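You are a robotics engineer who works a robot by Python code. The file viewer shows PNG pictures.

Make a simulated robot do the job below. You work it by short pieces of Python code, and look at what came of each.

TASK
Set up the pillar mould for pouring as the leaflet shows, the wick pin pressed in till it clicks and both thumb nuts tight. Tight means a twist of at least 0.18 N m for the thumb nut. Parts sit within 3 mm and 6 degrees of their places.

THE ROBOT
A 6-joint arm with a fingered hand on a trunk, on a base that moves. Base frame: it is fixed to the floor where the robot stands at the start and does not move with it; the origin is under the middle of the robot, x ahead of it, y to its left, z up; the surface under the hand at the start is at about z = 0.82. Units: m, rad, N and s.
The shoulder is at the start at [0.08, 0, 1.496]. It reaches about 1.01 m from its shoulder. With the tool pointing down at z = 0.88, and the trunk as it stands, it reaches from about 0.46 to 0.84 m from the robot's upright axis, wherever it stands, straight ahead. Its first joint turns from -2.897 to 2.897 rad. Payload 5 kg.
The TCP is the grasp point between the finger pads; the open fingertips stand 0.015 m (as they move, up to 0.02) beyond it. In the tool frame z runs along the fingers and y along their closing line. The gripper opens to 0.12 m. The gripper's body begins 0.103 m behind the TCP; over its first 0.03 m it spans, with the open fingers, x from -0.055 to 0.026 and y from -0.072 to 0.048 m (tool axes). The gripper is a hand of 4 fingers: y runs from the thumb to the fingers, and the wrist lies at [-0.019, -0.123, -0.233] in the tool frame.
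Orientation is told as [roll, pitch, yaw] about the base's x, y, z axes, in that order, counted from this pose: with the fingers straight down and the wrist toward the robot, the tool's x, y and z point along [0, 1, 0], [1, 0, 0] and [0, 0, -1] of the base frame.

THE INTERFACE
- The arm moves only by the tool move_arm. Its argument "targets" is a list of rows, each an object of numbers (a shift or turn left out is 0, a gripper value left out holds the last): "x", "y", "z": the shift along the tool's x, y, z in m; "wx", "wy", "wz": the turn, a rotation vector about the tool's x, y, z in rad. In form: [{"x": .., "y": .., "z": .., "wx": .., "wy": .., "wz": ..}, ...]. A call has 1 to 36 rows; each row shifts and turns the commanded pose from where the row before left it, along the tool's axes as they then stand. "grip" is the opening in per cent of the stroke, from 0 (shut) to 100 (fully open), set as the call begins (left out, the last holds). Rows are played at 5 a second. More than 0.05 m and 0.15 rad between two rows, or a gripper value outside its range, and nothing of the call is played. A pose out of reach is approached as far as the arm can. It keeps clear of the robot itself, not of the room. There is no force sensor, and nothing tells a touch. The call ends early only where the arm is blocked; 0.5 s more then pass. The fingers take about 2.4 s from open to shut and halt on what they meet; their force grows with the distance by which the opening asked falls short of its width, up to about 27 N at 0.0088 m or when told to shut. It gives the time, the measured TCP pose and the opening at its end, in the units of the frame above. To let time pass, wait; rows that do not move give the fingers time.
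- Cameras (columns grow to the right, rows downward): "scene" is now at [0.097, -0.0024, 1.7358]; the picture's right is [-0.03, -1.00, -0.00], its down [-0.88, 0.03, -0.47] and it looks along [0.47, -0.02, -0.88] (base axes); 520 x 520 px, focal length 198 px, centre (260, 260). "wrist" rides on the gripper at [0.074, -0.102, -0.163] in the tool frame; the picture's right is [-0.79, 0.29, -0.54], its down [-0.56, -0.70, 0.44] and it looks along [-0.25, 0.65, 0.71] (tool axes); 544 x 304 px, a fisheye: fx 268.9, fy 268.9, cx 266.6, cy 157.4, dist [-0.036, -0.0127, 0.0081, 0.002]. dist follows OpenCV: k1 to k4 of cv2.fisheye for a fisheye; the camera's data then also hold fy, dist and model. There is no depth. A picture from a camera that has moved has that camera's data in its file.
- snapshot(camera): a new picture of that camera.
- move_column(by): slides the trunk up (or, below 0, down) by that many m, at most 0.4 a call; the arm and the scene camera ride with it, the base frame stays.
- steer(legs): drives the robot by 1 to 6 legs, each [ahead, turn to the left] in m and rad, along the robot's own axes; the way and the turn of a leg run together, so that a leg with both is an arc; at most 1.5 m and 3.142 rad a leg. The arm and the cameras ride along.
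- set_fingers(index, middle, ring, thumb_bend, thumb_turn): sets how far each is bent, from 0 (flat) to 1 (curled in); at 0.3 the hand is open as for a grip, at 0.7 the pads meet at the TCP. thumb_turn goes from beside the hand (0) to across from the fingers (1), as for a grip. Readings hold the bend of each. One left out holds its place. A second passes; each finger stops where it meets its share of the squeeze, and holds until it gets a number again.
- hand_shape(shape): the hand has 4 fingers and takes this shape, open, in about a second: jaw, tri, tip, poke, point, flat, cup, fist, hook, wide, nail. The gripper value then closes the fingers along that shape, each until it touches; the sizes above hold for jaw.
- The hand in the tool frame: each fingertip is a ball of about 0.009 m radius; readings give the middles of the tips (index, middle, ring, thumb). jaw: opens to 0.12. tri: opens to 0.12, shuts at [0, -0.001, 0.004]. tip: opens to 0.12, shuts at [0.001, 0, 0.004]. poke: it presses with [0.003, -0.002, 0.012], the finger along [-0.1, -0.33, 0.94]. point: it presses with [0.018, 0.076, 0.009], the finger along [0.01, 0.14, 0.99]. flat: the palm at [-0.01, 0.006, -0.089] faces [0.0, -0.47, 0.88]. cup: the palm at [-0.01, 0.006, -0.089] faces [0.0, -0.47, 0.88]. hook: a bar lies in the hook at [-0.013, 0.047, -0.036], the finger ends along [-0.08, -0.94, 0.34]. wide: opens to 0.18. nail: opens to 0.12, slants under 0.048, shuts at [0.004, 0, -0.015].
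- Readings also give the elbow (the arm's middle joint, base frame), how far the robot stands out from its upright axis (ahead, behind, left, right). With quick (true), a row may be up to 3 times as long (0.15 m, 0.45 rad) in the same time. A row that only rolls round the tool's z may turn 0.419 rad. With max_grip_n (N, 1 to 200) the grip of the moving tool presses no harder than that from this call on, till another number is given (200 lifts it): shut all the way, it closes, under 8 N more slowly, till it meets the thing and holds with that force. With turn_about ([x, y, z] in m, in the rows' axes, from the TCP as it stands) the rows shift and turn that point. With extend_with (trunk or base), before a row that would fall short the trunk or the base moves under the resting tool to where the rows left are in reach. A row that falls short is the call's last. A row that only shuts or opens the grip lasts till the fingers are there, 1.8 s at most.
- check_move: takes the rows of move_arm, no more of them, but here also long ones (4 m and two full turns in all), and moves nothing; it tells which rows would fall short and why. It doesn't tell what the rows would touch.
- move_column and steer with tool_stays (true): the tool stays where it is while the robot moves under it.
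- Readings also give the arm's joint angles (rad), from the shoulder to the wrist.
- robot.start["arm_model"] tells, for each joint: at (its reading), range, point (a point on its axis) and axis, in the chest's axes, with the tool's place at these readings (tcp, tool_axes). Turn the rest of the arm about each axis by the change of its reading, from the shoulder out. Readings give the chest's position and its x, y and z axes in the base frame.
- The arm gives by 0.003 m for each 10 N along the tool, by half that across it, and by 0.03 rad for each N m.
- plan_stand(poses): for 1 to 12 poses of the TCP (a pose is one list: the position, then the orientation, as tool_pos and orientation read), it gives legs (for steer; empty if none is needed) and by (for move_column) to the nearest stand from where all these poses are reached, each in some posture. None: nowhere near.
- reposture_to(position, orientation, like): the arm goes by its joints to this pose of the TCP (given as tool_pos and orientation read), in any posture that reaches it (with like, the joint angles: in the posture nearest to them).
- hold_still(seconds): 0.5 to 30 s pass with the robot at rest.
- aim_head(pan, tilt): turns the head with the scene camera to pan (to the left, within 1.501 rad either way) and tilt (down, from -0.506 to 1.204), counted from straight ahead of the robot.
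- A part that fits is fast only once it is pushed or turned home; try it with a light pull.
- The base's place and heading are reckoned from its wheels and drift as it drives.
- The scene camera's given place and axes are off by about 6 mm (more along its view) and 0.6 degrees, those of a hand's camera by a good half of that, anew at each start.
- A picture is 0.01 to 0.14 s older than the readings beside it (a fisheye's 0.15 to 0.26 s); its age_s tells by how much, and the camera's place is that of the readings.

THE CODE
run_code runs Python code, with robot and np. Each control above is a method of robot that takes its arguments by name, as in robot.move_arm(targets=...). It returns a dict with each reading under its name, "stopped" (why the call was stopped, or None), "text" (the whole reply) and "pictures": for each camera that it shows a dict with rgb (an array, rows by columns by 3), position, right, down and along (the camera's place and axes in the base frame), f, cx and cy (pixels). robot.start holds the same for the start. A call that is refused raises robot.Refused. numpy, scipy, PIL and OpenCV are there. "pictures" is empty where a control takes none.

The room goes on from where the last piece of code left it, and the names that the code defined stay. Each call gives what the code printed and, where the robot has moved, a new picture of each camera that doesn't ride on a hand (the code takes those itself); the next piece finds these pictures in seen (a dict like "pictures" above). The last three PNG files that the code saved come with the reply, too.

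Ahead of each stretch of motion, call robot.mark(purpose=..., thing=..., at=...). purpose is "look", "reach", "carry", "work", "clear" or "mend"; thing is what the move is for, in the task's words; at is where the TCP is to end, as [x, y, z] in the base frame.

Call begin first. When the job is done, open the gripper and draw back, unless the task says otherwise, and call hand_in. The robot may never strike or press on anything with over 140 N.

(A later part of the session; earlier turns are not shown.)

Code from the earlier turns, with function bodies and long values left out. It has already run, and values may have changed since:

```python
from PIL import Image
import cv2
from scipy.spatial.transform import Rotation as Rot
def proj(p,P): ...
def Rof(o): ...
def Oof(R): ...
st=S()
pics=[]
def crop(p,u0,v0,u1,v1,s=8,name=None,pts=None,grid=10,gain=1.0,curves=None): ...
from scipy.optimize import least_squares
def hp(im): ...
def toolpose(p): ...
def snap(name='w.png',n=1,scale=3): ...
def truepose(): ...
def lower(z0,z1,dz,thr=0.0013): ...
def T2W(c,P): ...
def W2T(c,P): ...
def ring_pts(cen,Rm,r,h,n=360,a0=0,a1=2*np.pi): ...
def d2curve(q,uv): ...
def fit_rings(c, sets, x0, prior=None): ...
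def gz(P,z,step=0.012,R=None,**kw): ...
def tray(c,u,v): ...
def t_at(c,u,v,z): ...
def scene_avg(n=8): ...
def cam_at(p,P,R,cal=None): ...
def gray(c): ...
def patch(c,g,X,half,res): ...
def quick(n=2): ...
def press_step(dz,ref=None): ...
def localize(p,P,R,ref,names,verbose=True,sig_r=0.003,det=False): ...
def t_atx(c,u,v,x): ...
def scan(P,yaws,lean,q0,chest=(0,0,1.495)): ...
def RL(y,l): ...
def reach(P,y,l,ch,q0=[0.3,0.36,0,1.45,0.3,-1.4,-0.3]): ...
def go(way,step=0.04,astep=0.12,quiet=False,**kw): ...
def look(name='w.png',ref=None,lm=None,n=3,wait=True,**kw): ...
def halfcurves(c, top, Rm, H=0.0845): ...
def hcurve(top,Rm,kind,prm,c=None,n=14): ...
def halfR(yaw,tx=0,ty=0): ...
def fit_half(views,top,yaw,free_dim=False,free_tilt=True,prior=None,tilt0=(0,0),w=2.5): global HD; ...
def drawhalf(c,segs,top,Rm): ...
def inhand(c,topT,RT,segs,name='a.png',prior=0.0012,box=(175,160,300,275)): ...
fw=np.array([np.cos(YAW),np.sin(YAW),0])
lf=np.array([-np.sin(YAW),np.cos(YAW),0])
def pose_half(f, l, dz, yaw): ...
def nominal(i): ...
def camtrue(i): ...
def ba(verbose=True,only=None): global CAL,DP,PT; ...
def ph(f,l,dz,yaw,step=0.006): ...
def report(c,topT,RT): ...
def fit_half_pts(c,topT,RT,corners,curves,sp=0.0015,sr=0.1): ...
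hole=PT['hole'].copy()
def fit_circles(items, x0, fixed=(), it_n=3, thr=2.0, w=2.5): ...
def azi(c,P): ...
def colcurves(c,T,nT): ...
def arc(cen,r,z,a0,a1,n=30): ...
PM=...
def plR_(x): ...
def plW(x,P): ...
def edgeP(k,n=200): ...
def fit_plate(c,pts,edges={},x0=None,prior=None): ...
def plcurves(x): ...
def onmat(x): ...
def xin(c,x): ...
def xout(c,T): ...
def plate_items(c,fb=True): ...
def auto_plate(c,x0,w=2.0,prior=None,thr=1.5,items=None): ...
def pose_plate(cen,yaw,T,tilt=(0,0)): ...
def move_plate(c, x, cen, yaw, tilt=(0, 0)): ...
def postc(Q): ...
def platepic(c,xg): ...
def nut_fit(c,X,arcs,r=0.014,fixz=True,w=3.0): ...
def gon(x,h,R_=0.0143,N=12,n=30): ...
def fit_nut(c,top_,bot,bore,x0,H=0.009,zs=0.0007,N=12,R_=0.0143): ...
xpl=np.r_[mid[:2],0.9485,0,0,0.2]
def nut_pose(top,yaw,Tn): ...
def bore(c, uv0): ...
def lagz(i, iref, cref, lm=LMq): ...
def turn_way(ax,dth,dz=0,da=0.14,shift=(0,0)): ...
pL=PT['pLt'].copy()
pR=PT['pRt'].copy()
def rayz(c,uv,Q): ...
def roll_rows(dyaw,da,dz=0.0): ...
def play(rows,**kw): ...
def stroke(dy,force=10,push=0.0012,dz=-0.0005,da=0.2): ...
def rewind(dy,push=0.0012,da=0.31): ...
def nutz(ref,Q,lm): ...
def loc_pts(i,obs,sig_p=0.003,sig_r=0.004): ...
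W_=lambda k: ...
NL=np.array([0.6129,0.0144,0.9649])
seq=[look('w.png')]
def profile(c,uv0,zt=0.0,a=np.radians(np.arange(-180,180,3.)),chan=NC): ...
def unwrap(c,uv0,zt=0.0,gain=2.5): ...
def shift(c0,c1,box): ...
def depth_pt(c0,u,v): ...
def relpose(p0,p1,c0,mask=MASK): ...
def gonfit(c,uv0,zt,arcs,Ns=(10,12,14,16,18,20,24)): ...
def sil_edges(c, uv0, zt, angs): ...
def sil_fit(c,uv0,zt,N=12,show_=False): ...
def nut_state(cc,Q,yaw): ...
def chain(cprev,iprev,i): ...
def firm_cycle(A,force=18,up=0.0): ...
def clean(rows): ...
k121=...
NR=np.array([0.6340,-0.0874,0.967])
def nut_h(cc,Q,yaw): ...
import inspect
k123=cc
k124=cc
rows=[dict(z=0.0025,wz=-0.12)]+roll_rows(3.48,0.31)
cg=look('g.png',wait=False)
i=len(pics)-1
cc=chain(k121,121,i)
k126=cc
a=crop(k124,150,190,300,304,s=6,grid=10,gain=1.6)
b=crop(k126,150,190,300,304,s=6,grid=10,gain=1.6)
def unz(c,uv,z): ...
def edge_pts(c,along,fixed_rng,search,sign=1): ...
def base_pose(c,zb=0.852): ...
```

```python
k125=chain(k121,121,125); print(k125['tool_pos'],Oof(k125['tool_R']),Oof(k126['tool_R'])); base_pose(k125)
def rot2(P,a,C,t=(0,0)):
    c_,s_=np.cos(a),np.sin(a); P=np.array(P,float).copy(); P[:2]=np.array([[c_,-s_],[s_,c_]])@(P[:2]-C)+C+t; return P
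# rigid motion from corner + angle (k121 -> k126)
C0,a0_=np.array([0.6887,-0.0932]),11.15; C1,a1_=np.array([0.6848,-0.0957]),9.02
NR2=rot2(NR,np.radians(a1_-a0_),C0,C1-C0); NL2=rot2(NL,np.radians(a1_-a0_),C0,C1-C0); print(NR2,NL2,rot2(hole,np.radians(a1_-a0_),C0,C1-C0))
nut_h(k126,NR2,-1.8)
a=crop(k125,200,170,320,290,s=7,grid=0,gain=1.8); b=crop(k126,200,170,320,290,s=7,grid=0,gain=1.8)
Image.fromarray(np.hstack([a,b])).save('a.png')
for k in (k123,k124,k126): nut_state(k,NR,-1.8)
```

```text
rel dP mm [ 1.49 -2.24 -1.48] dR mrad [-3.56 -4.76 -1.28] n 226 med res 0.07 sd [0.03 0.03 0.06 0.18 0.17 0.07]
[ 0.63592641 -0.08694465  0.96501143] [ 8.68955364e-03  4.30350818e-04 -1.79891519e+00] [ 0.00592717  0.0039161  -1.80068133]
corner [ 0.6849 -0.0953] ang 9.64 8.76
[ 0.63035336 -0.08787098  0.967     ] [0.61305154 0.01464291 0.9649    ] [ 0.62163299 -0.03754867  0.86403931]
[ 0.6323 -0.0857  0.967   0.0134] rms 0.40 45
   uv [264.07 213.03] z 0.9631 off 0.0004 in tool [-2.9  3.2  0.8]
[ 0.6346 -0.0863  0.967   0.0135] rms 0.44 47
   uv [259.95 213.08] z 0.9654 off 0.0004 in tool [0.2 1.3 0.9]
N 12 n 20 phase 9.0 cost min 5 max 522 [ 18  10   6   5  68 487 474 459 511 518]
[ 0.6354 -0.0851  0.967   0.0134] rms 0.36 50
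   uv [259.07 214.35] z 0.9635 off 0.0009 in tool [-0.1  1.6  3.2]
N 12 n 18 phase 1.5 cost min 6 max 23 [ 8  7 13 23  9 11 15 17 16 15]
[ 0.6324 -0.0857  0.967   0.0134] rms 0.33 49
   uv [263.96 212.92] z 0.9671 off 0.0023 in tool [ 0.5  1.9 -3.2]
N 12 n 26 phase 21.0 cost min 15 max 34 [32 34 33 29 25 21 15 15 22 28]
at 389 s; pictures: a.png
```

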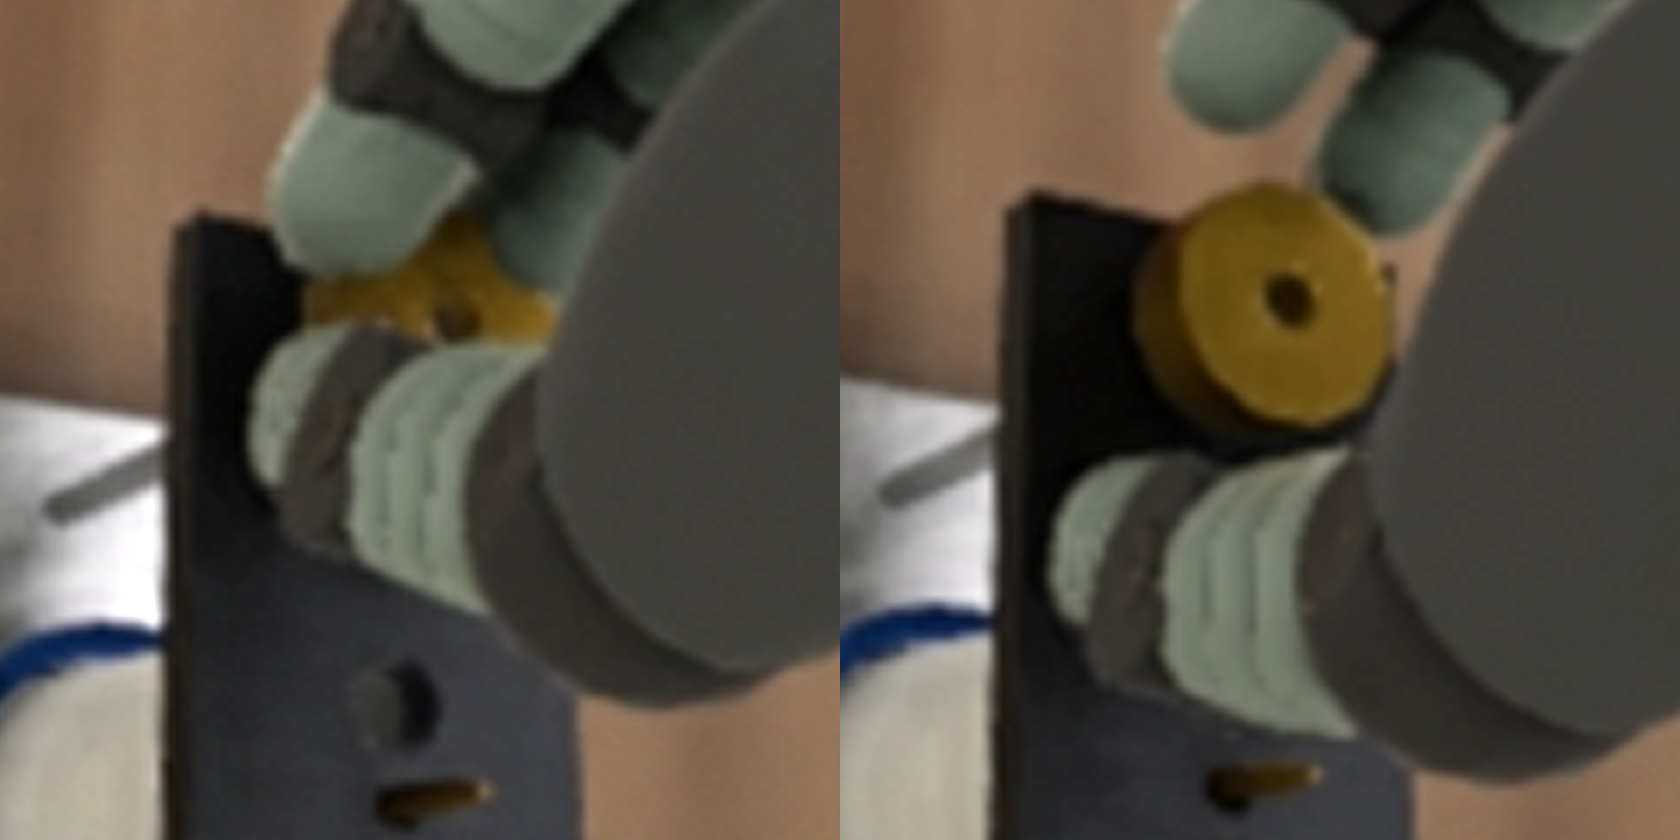

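```python
def edge_pts2(c,P,nrm_,half=4.0):
    # subpixel edge along the picture normal of projected world line points
    g=cv2.GaussianBlur(c['rgb'].astype(np.float32).mean(2),(0,0),0.6); out=[]
    for p in P:
        q=proj(c,p); n=proj(c,p+nrm_*0.001)-q; n/=np.linalg.norm(n); s=np.arange(-half,half+.01,0.1); UV=q+s[:,None]*n
        pr=cv2.remap(g,UV[:,0].astype(np.float32)[None],UV[:,1].astype(np.float32)[None],cv2.INTER_CUBIC)[0]
        d=-np.gradient(cv2.GaussianBlur(pr[None],(0,0),3)[0]); k=d.argmax(); w=np.clip(d-0.6*d[k],0,None); w[np.abs(s-s[k])>1.5]=0
        out.append(q+n*(w@s)/w.sum())
    return np.array(out)
def base_fit(c,C,ang,zb=0.852,L1=(0.006,0.085),L2=(0.005,0.052)):
    for it in range(2):
        a=np.radians(ang); f_=np.array([np.cos(a),np.sin(a),0]); l_=np.array([-np.sin(a),np.cos(a),0]); C3=np.r_[C,zb]
        e1=edge_pts2(c,[C3+l_*s for s in np.linspace(*L1,40)],f_,2.5); e2=edge_pts2(c,[C3-f_*s for s in np.linspace(*L2,24)],-l_,2.5)
        e1=e1[e1[:,1]<301]
        P1=np.array([unz(c,q,zb) for q in e1]); P2=np.array([unz(c,q,zb) for q in e2])
        def res(x):
            a=np.radians(x[2]); return np.r_[(P1-x[:2])@[np.cos(a),np.sin(a)],(P2-x[:2])@[-np.sin(a),np.cos(a)]]*1e3
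        s=least_squares(res,[*C,ang],x_scale=[1e-3,1e-3,1],loss='soft_l1',f_scale=0.2); C,ang=s.x[:2],s.x[2]
    print('corner',np.round(C,5),'ang %.2f rms %.2f'%(ang,np.sqrt(np.mean(s.fun**2)))); return C,ang
Bs={}
for nm,k in (('121',k121),('123',k123),('124',k124),('125',k125),('126',k126)):
    C,a=base_pose(k); Bs[nm]=base_fit(k,C,a)
C0,a0_=Bs['121']
def onbase(P,B): return rot2(P,np.radians(B[1]-a0_),C0,B[0]-C0)
for nm,k in (('121',k121),('123',k123),('124',k124),('126',k126)):
    Qn=onbase(NR,Bs[nm]); print(nm,np.round(Qn,4)); nut_h(k,Qn,-1.8)
```

```text
corner [ 0.6889 -0.0931] ang 11.82 10.66
corner [ 0.68834 -0.09289] ang 11.44 rms 0.48
corner [ 0.6885 -0.0934] ang 11.80 10.33
corner [ 0.68798 -0.09292] ang 11.51 rms 0.31
corner [ 0.6881 -0.0934] ang 11.24 10.50
corner [ 0.68783 -0.09314] ang 11.09 rms 0.23
corner [ 0.6849 -0.0953] ang 9.64 8.76
corner [ 0.68465 -0.09494] ang 9.50 rms 0.22
corner [ 0.6848 -0.0957] ang 9.58 8.46
corner [ 0.68439 -0.09536] ang 9.28 rms 0.28
121 [ 0.634  -0.0874  0.967 ]
[ 0.6337 -0.087   0.967   0.0138] rms 0.38 48
   uv [261.6 211.2] z 0.9670 off 0.0005 in tool [ 0.2  2.7 -0.5]
123 [ 0.6336 -0.0875  0.967 ]
[ 0.6346 -0.0863  0.967   0.0135] rms 0.44 47
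   uv [259.96 213.08] z 0.9649 off 0.0002 in tool [-0.1  1.5  1.4]
124 [ 0.6335 -0.0873  0.967 ]
[ 0.6354 -0.085   0.967   0.0134] rms 0.36 50
   uv [259.07 214.36] z 0.9631 off 0.0005 in tool [-0.6  1.6  3.6]
126 [ 0.6303 -0.0878  0.967 ]
[ 0.6324 -0.0857  0.967   0.0134] rms 0.42 47
   uv [264.01 212.99] z 0.9631 off 0.0003 in tool [-3.   3.2  0.8]
at 389 s; pictures: none, as the robot has not moved
```

```python
NRn=onbase(NR,Bs['126']); st.p=k126['tool_pos'].copy(); st.p[2]=0.9639
off=np.array([0.0016,0.0008,0]); Rt=Rof([0,0,-0.8]); tgt=np.r_[NRn[:2],0.9640]-Rt@off
d=st.R.T@(tgt-st.p); print(d,tgt)
robot.mark(purpose='work',thing='thumb nut',at=[float(v) for v in np.round(tgt,4)])
r=play([dict(x=float(d[0]),y=float(d[1]),z=float(d[2]),wz=-0.13)]+roll_rows(0.87,0.3),grip=33,max_grip_n=200)
c=look('w.png',n=4); i0=len(pics)-1
crop(c,190,160,330,290,s=6,name='b.png',grid=0,gain=1.5)
try:
    z,ih=nut_h(c,NRn,-0.8)
except Exception as e: print(e)
```

```text
[-4.53991213e-03  4.08778953e-03 -1.00000000e-04] [ 0.62859006 -0.08835224  0.964     ]
t 390.3 err mm [-1.1  0.8 -0.9] ori [-0.006, 0.004, -0.791] cmd yaw -0.800 w 0.0376
pic 127
[ 0.6292 -0.085   0.967   0.0132] rms 0.44 50
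   uv [258.36 213.08] z 0.9630 off 0.0007 in tool [1.6 0.8 1. ]
at 391 s; pictures: scene, w.png, b.png
```

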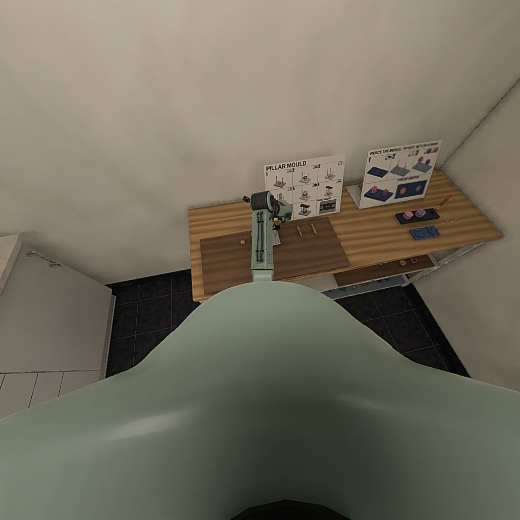

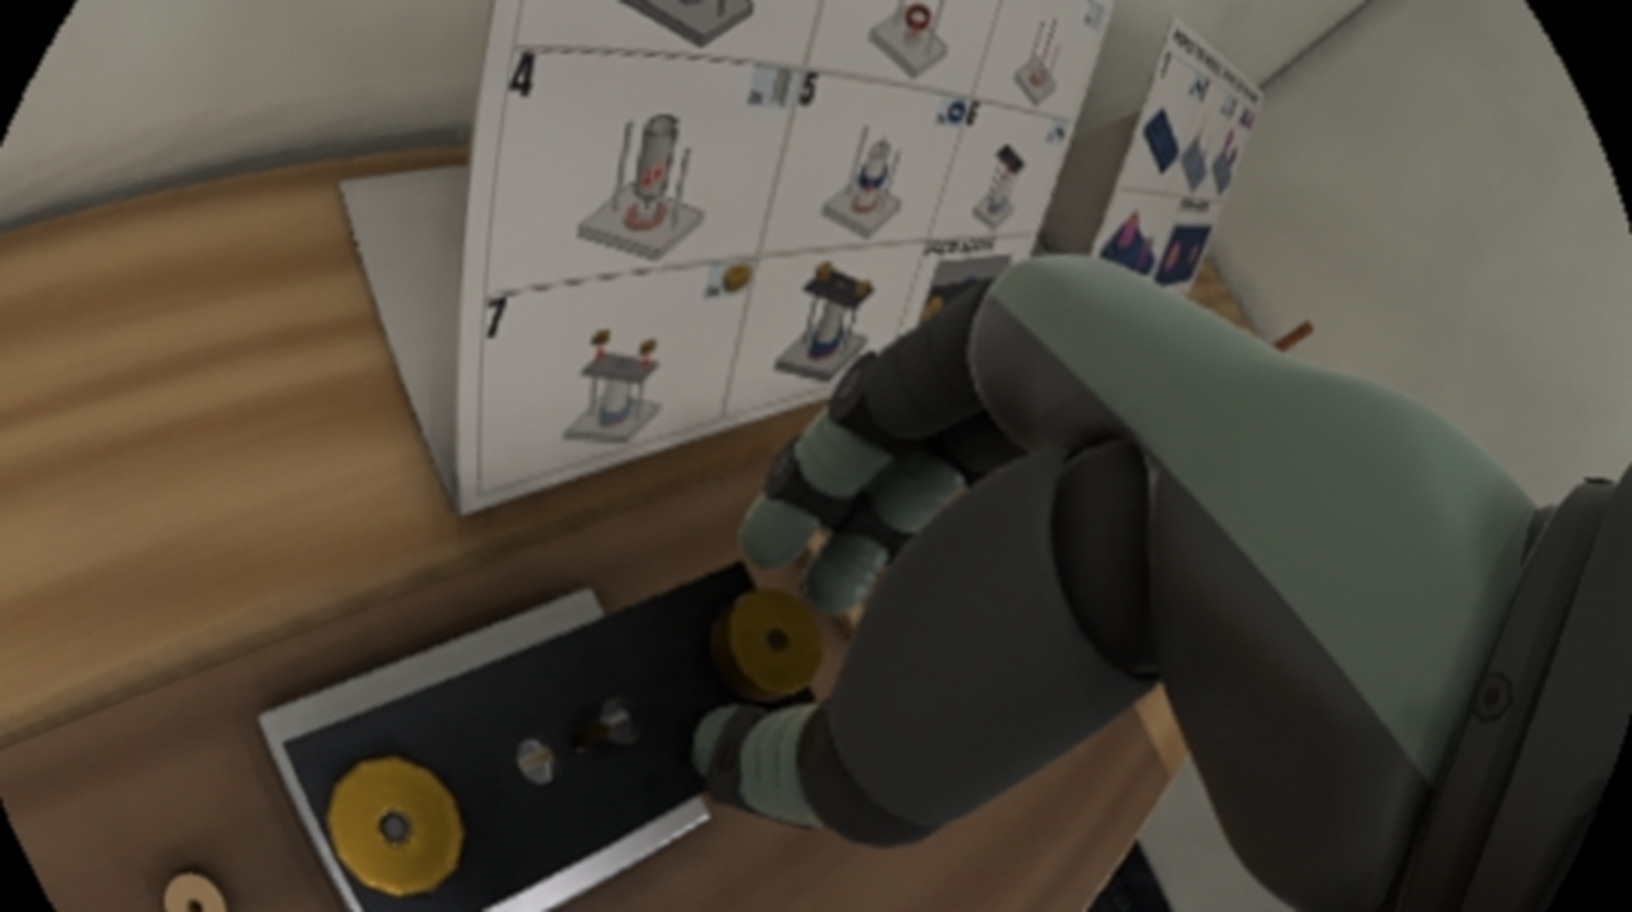

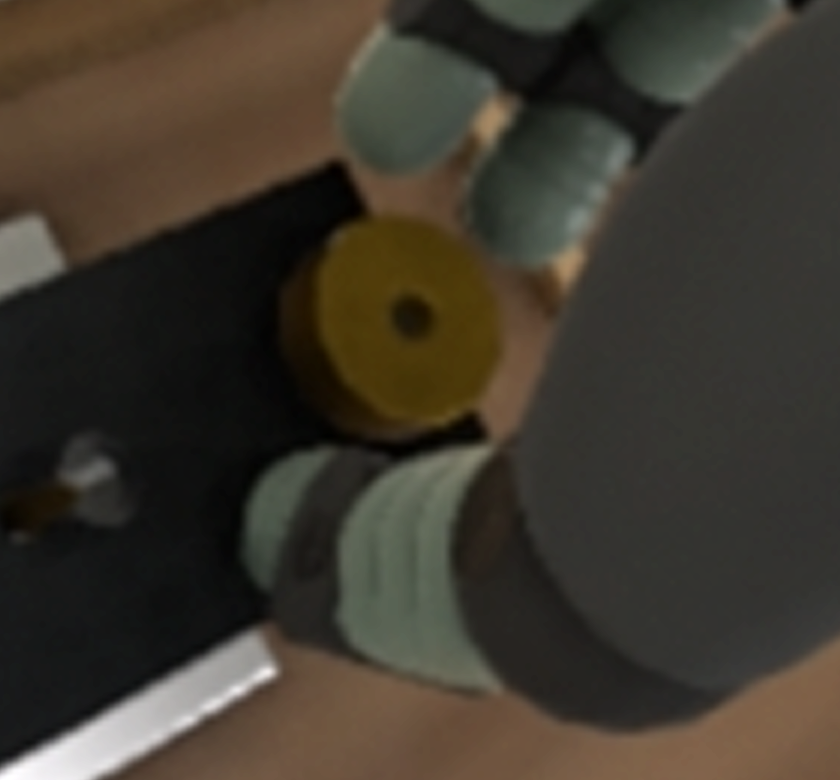

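```python
k127=c
def twist(a,n,off=(0.0016,0.0008,0),**kw):
    rows=[dict(wz=a/n)]*n
    if 'grip' in kw: rows=[{}]+rows
    r=robot.move_arm(targets=rows,turn_about=list(off),**kw); st.r=r
    Cw=st.p+st.R@np.array(off); st.R=st.R@Rot.from_rotvec([0,0,a]).as_matrix(); st.p=Cw-st.R@np.array(off)
    print('t',r['t'],'stopped',r['stopped'],'err mm',np.round((np.array(r['tool_pos'])-st.p)*1e3,1),'ori',r['orientation'],'cmd yaw %.3f'%Oof(st.R)[2],'w',r['width'],r['fingertips']); return r
r=play([{}],grip=0,max_grip_n=15); print(r['fingertips'])
g0=look('g0.png',wait=False,n=3)
twist(0.5,4)
g1=look('g1.png',wait=False,n=3)
print('thumb',shift(g0,g1,(240,222,270,246)))
a=crop(g0,200,170,320,290,s=7,grid=10,gain=1.8); b=crop(g1,200,170,320,290,s=7,grid=10,gain=1.8)
Image.fromarray(np.hstack([a,b])).save('a.png')
```

```text
t 392.3 err mm [-0.3  0.9  0.7] ori [-0.002, 0.005, -0.793] cmd yaw -0.800 w 0.014
[[0.0112, 0.0152, 0.0039], [-0.0107, 0.0114, 0.0043], [-0.0333, -0.0078, -0.0711], [0.0014, -0.0162, 0.0027]]
pic 128
t 393.5 stopped None err mm [0.3 1.8 0.4] ori [-0.002, -0.004, -1.294] cmd yaw -1.300 w 0.0126 [[0.0122, 0.0146, 0.0041], [-0.0125, 0.012, 0.0036], [-0.0328, -0.0057, -0.0788], [-0.0037, -0.0159, 0.003]]
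pic 129
thumb [3.04 1.8  0.93]
at 393 s; pictures: scene, g0.png, g1.png, a.png
```

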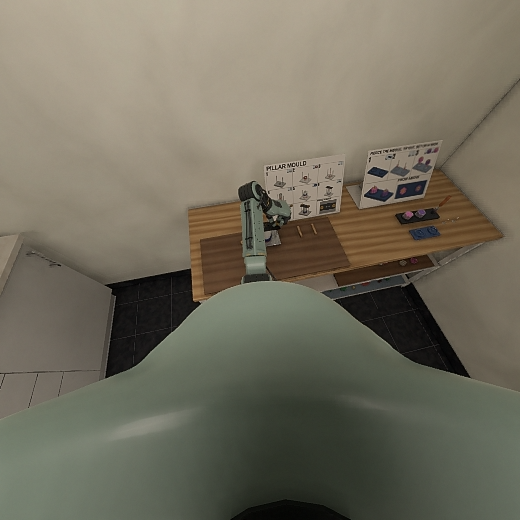

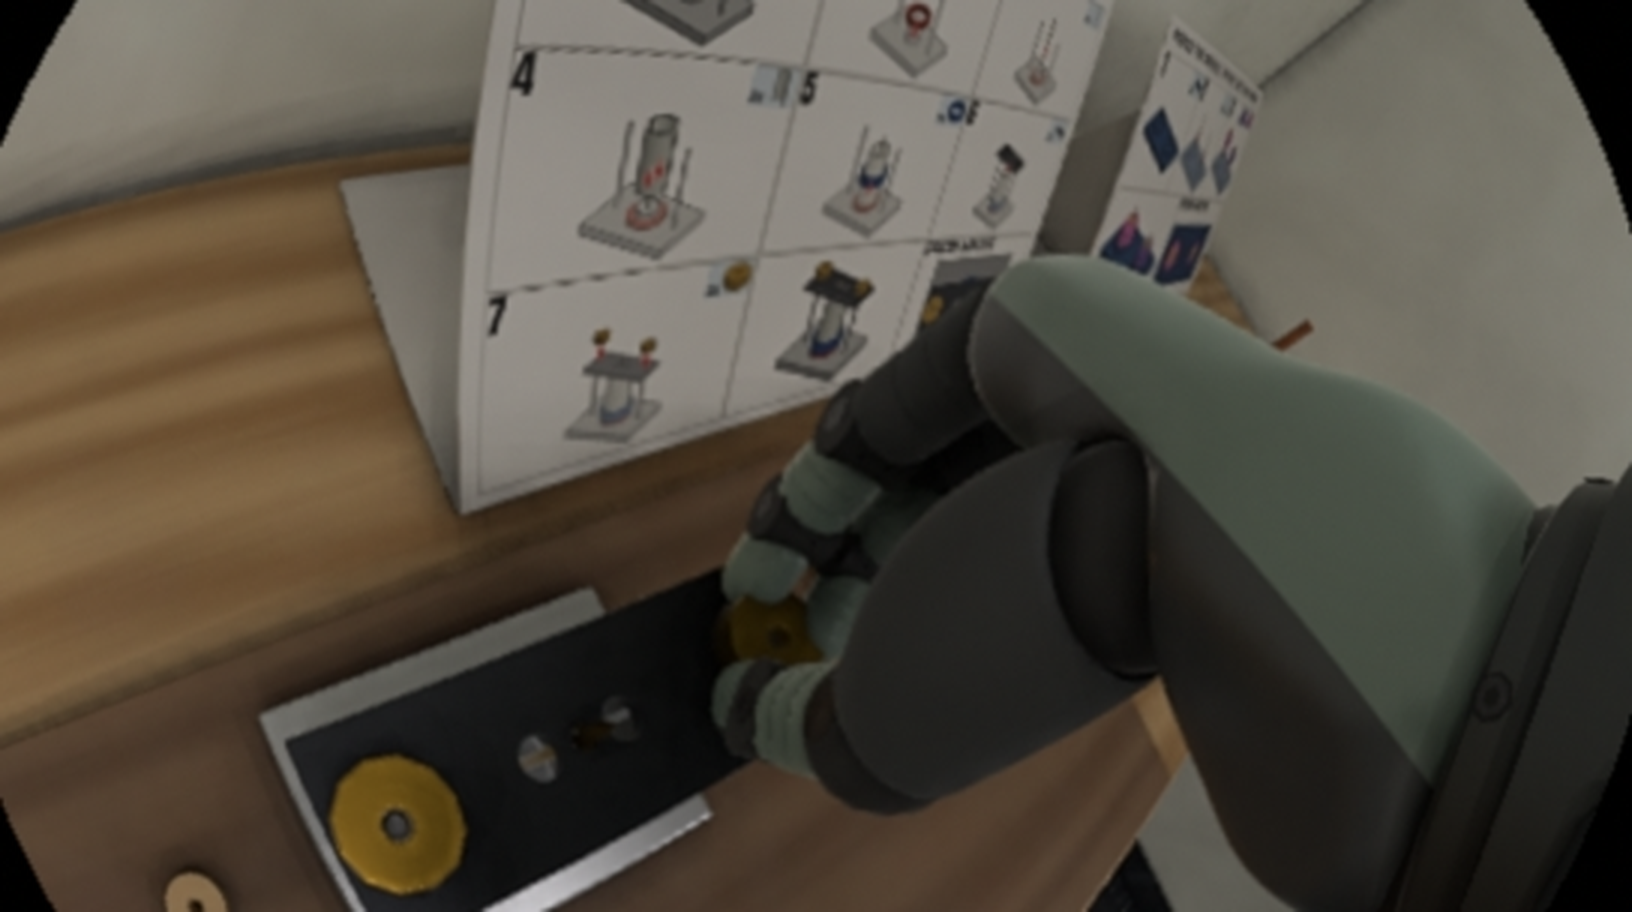

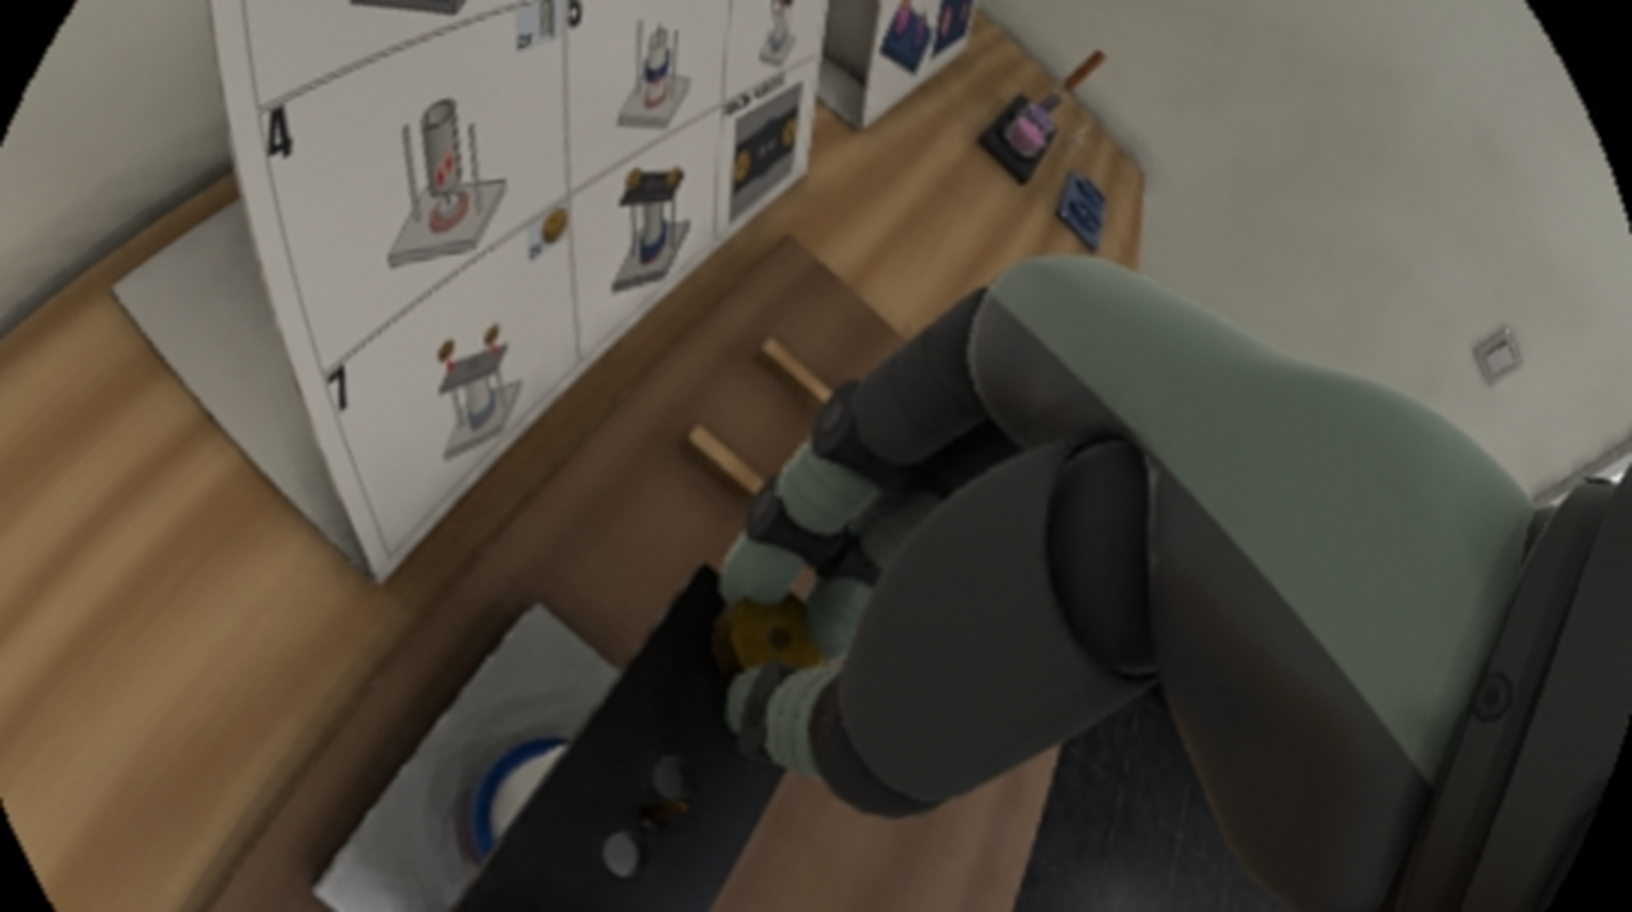

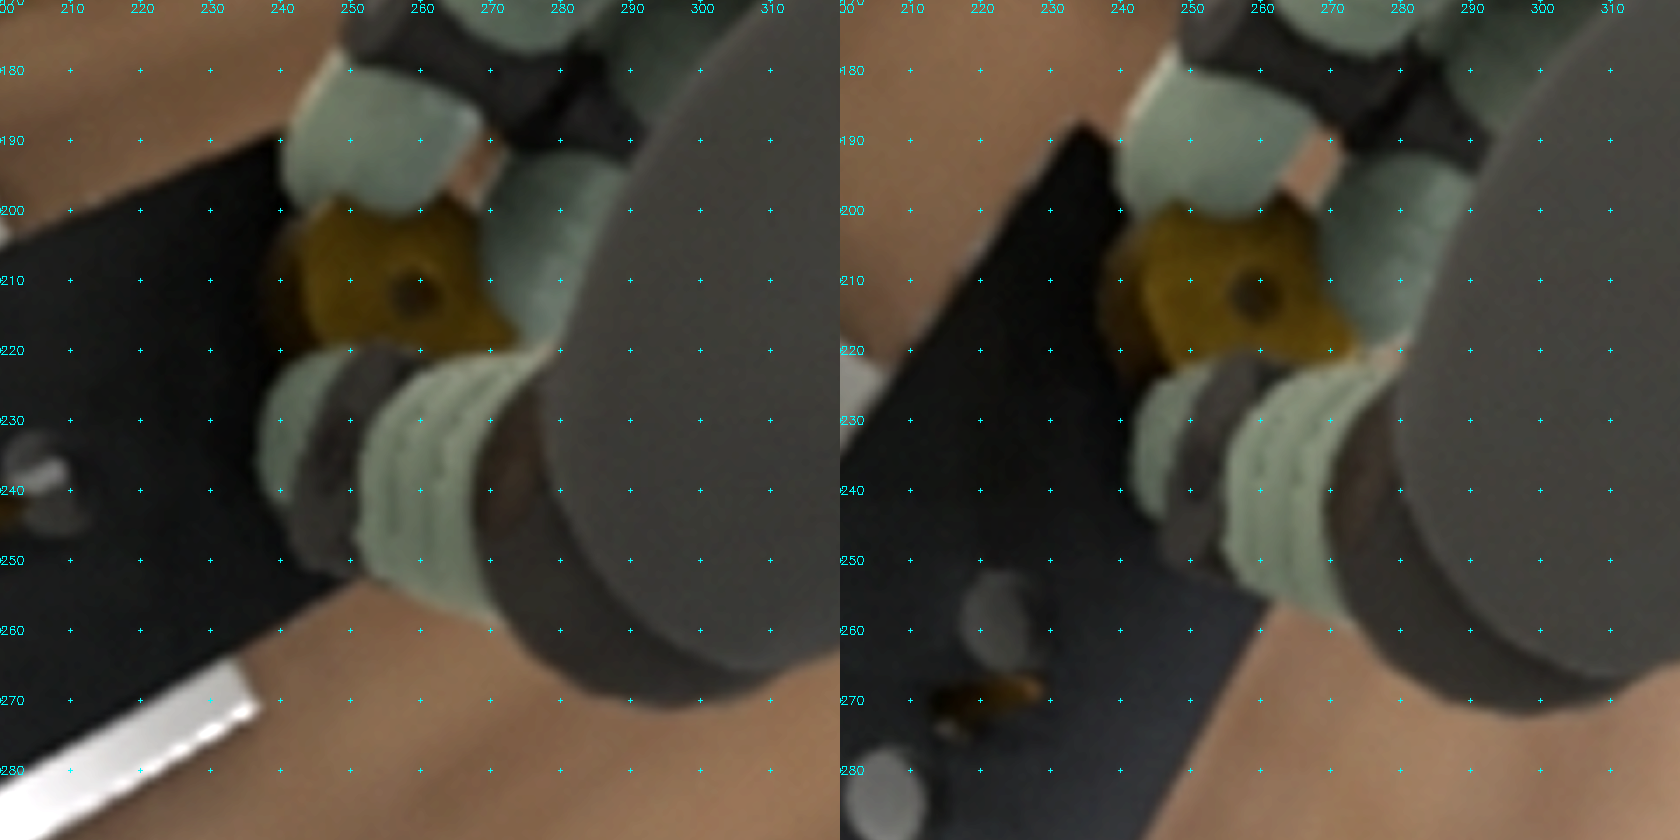

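```python
for k in (k127,g0,g1):
    try: base_fit(k,*Bs['126'],L1=(0.006,0.12),L2=(0.004,0.02) if k is not g1 else (0.004,0.035))
    except Exception as e: print(e)
def basecurves(B,zb=0.852,Lb=0.131,Wb=0.11):
    a=np.radians(B[1]); f_=np.array([np.cos(a),np.sin(a),0]); l_=np.array([-np.sin(a),np.cos(a),0]); C3=np.r_[B[0],zb]
    s=np.linspace(0,1,30)[:,None]
    return [C3+l_*Lb*s,C3-f_*Wb*s,C3+l_*Lb-f_*Wb*s,C3-f_*Wb+l_*Lb*s]
a=crop(g0,70,170,290,304,s=4,grid=0,gain=1.5,curves=basecurves(Bs['126'])); b=crop(g1,70,170,290,304,s=4,grid=0,gain=1.5,curves=basecurves(Bs['126']))
Image.fromarray(np.hstack([a,b])).save('a.png')
```

```text
corner [ 0.68154 -0.09544] ang 9.12 rms 0.64
corner [ 0.68194 -0.09609] ang 9.17 rms 0.84
corner [ 0.68221 -0.09792] ang 7.01 rms 0.18
at 393 s; pictures: a.png
```

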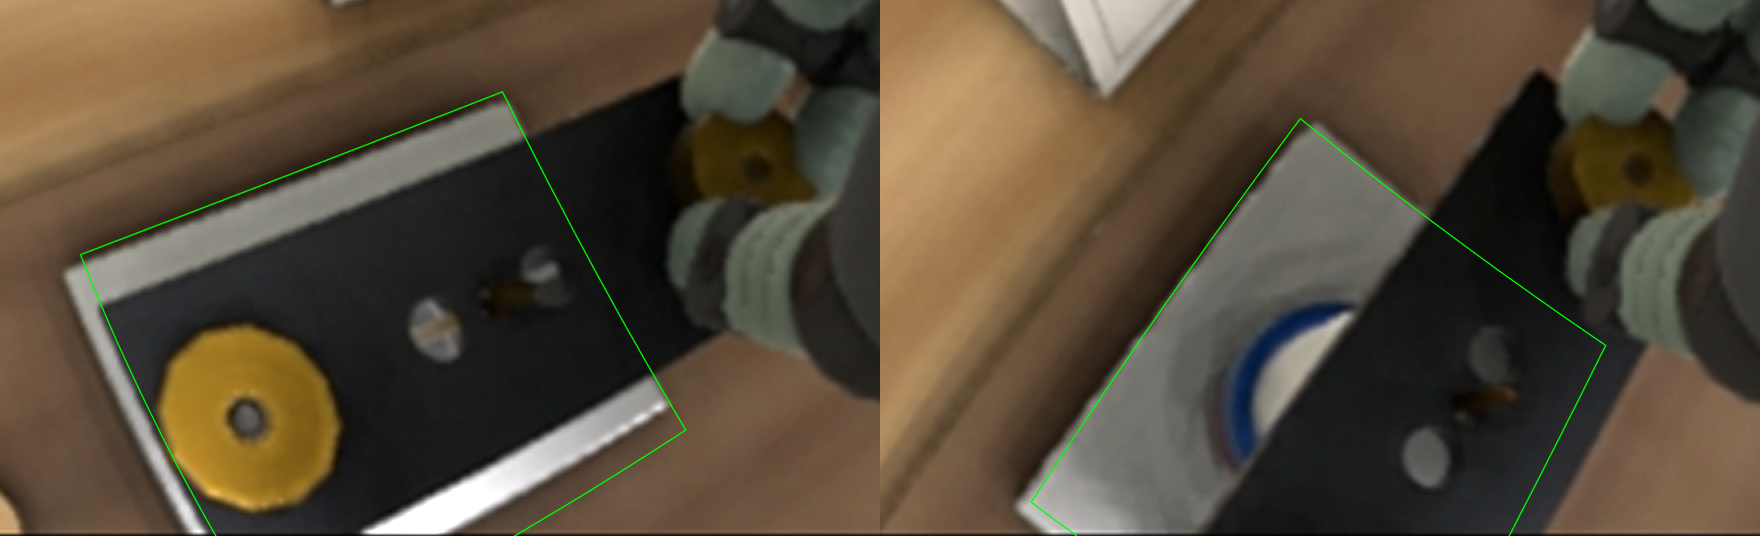

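```python
twist(0.25,2)
g2=look('g2.png',wait=False,n=4)
print('thumb',shift(g0,g2,(240,222,270,246)))
base_fit(g2,np.array([0.682,-0.098]),7.0,L1=(0.006,0.10),L2=(0.004,0.04))
a=crop(g1,220,180,300,240,s=10,grid=0,gain=2.2); b=crop(g2,220,180,300,240,s=10,grid=0,gain=2.2)
Image.fromarray(np.hstack([a,b])).save('a.png')
```

```text
t 394.3 stopped None err mm [-2.3 -1.7 -0.1] ori [-0.007, -0.002, -1.543] cmd yaw -1.550 w 0.0115 [[0.0114, 0.0153, 0.0048], [-0.0109, 0.0093, 0.0029], [-0.0328, -0.0057, -0.0788], [-0.0037, -0.0159, 0.003]]
pic 130
thumb [4.08 1.15 0.89]
corner [ 0.68595 -0.09554] ang 8.88 rms 0.25
at 394 s; pictures: scene, g2.png, a.png
```

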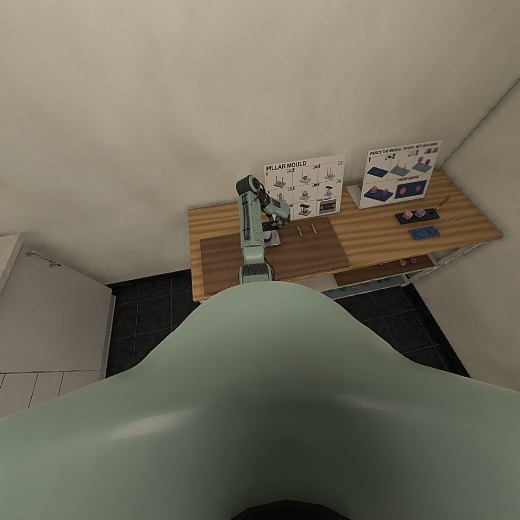

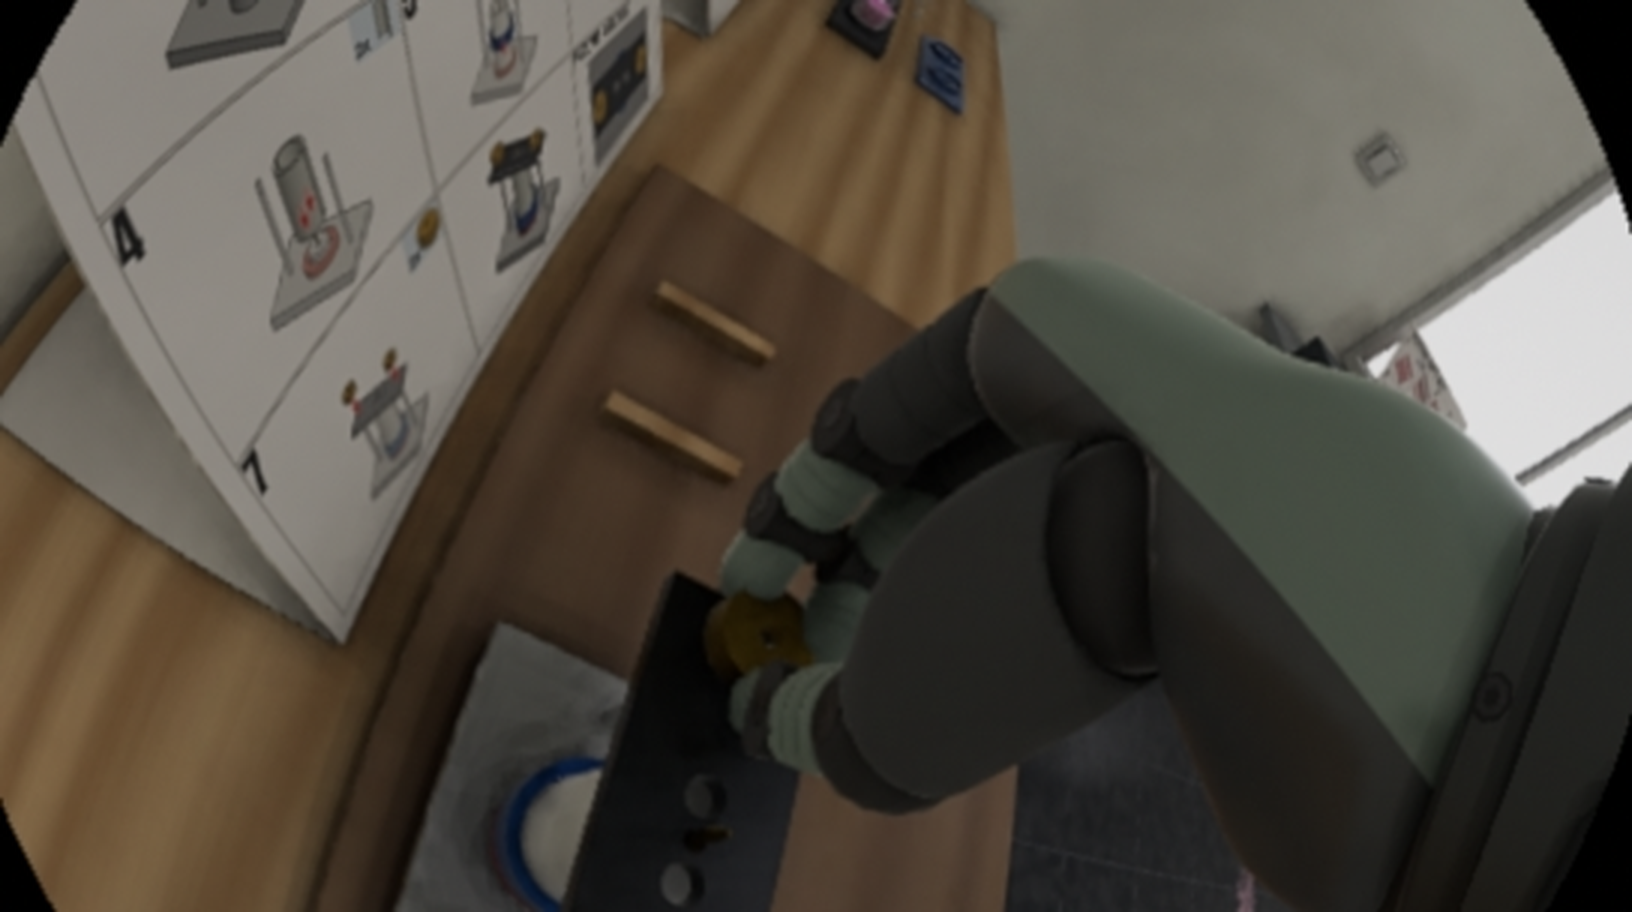

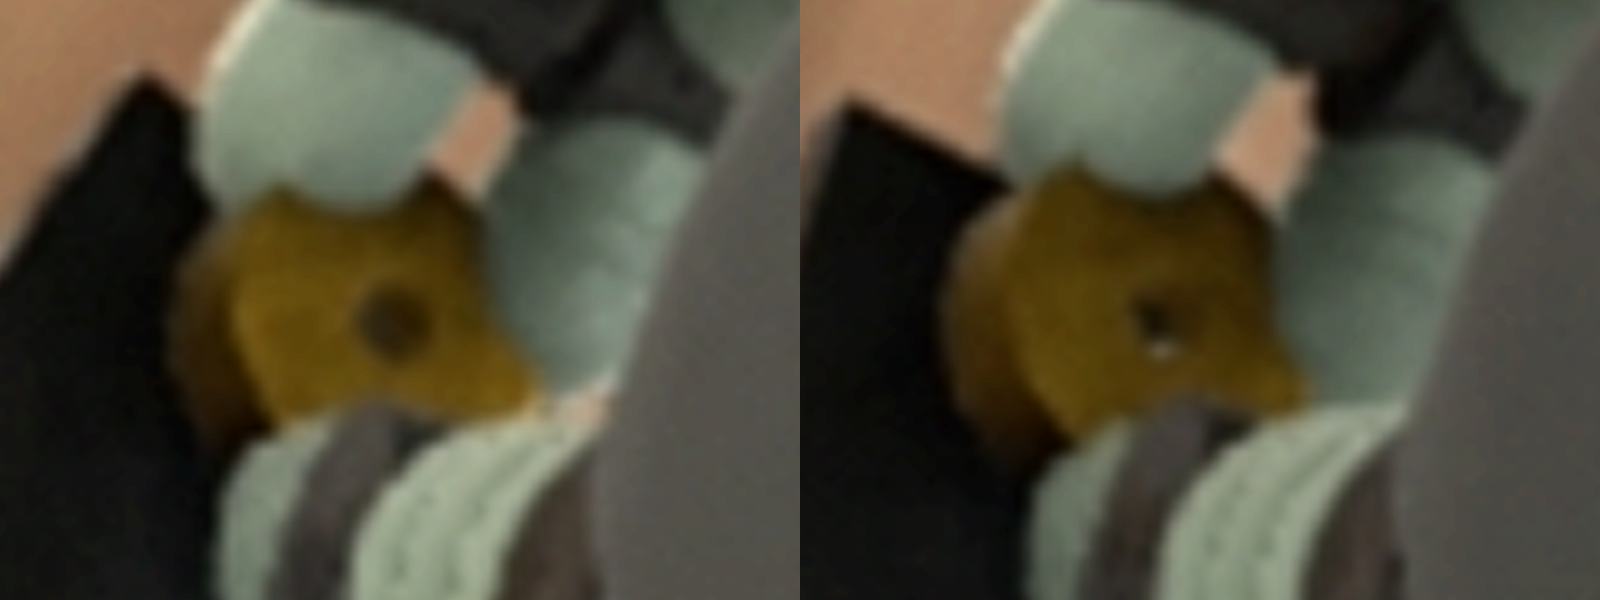

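```python
g3=look('g3.png',wait=False,n=6); i3=len(pics)-1
print('thumb',shift(g0,g3,(240,222,270,246)))
d=relpose(pics[130],pics[i3],g2)
r=play([{}],grip=33,max_grip_n=200)
c=look('w.png',n=8); i4=len(pics)-1
cc=chain(g3,i3,i4)
B=base_fit(cc,np.array([0.686,-0.0955]),8.9,L1=(0.006,0.10),L2=(0.004,0.04))
nut_state(cc,onbase(NR,B),-1.55)
crop(cc,190,160,330,290,s=7,name='b.png',grid=0,gain=1.8)
```

```text
pic 131
thumb [4.09 1.14 0.89]
rel dP mm [-0.02  0.    0.02] dR mrad [0.03 0.01 0.06] n 184 med res 0.02 sd [0.02 0.02 0.04 0.09 0.15 0.07]
t 395.7 err mm [ 1.4  0.7 -0.3] ori [-0.007, -0.002, -1.544] cmd yaw -1.550 w 0.0401
pic 132
rel dP mm [1.68 0.11 0.51] dR mrad [ 0.26 -0.15 -8.85] n 187 med res 0.07 sd [0.04 0.04 0.07 0.14 0.26 0.11]
corner [ 0.68595 -0.09561] ang 8.84 rms 0.20
[ 0.6329 -0.0853  0.967   0.0134] rms 0.45 49
   uv [258.4  213.02] z 0.9636 off 0.0006 in tool [1.5 0.7 0.9]
N 12 n 23 phase 24.0 cost min 11 max 48 [24 33 39 44 48 35 24 16 11 15]
at 396 s; pictures: scene, g3.png, w.png, b.png
```

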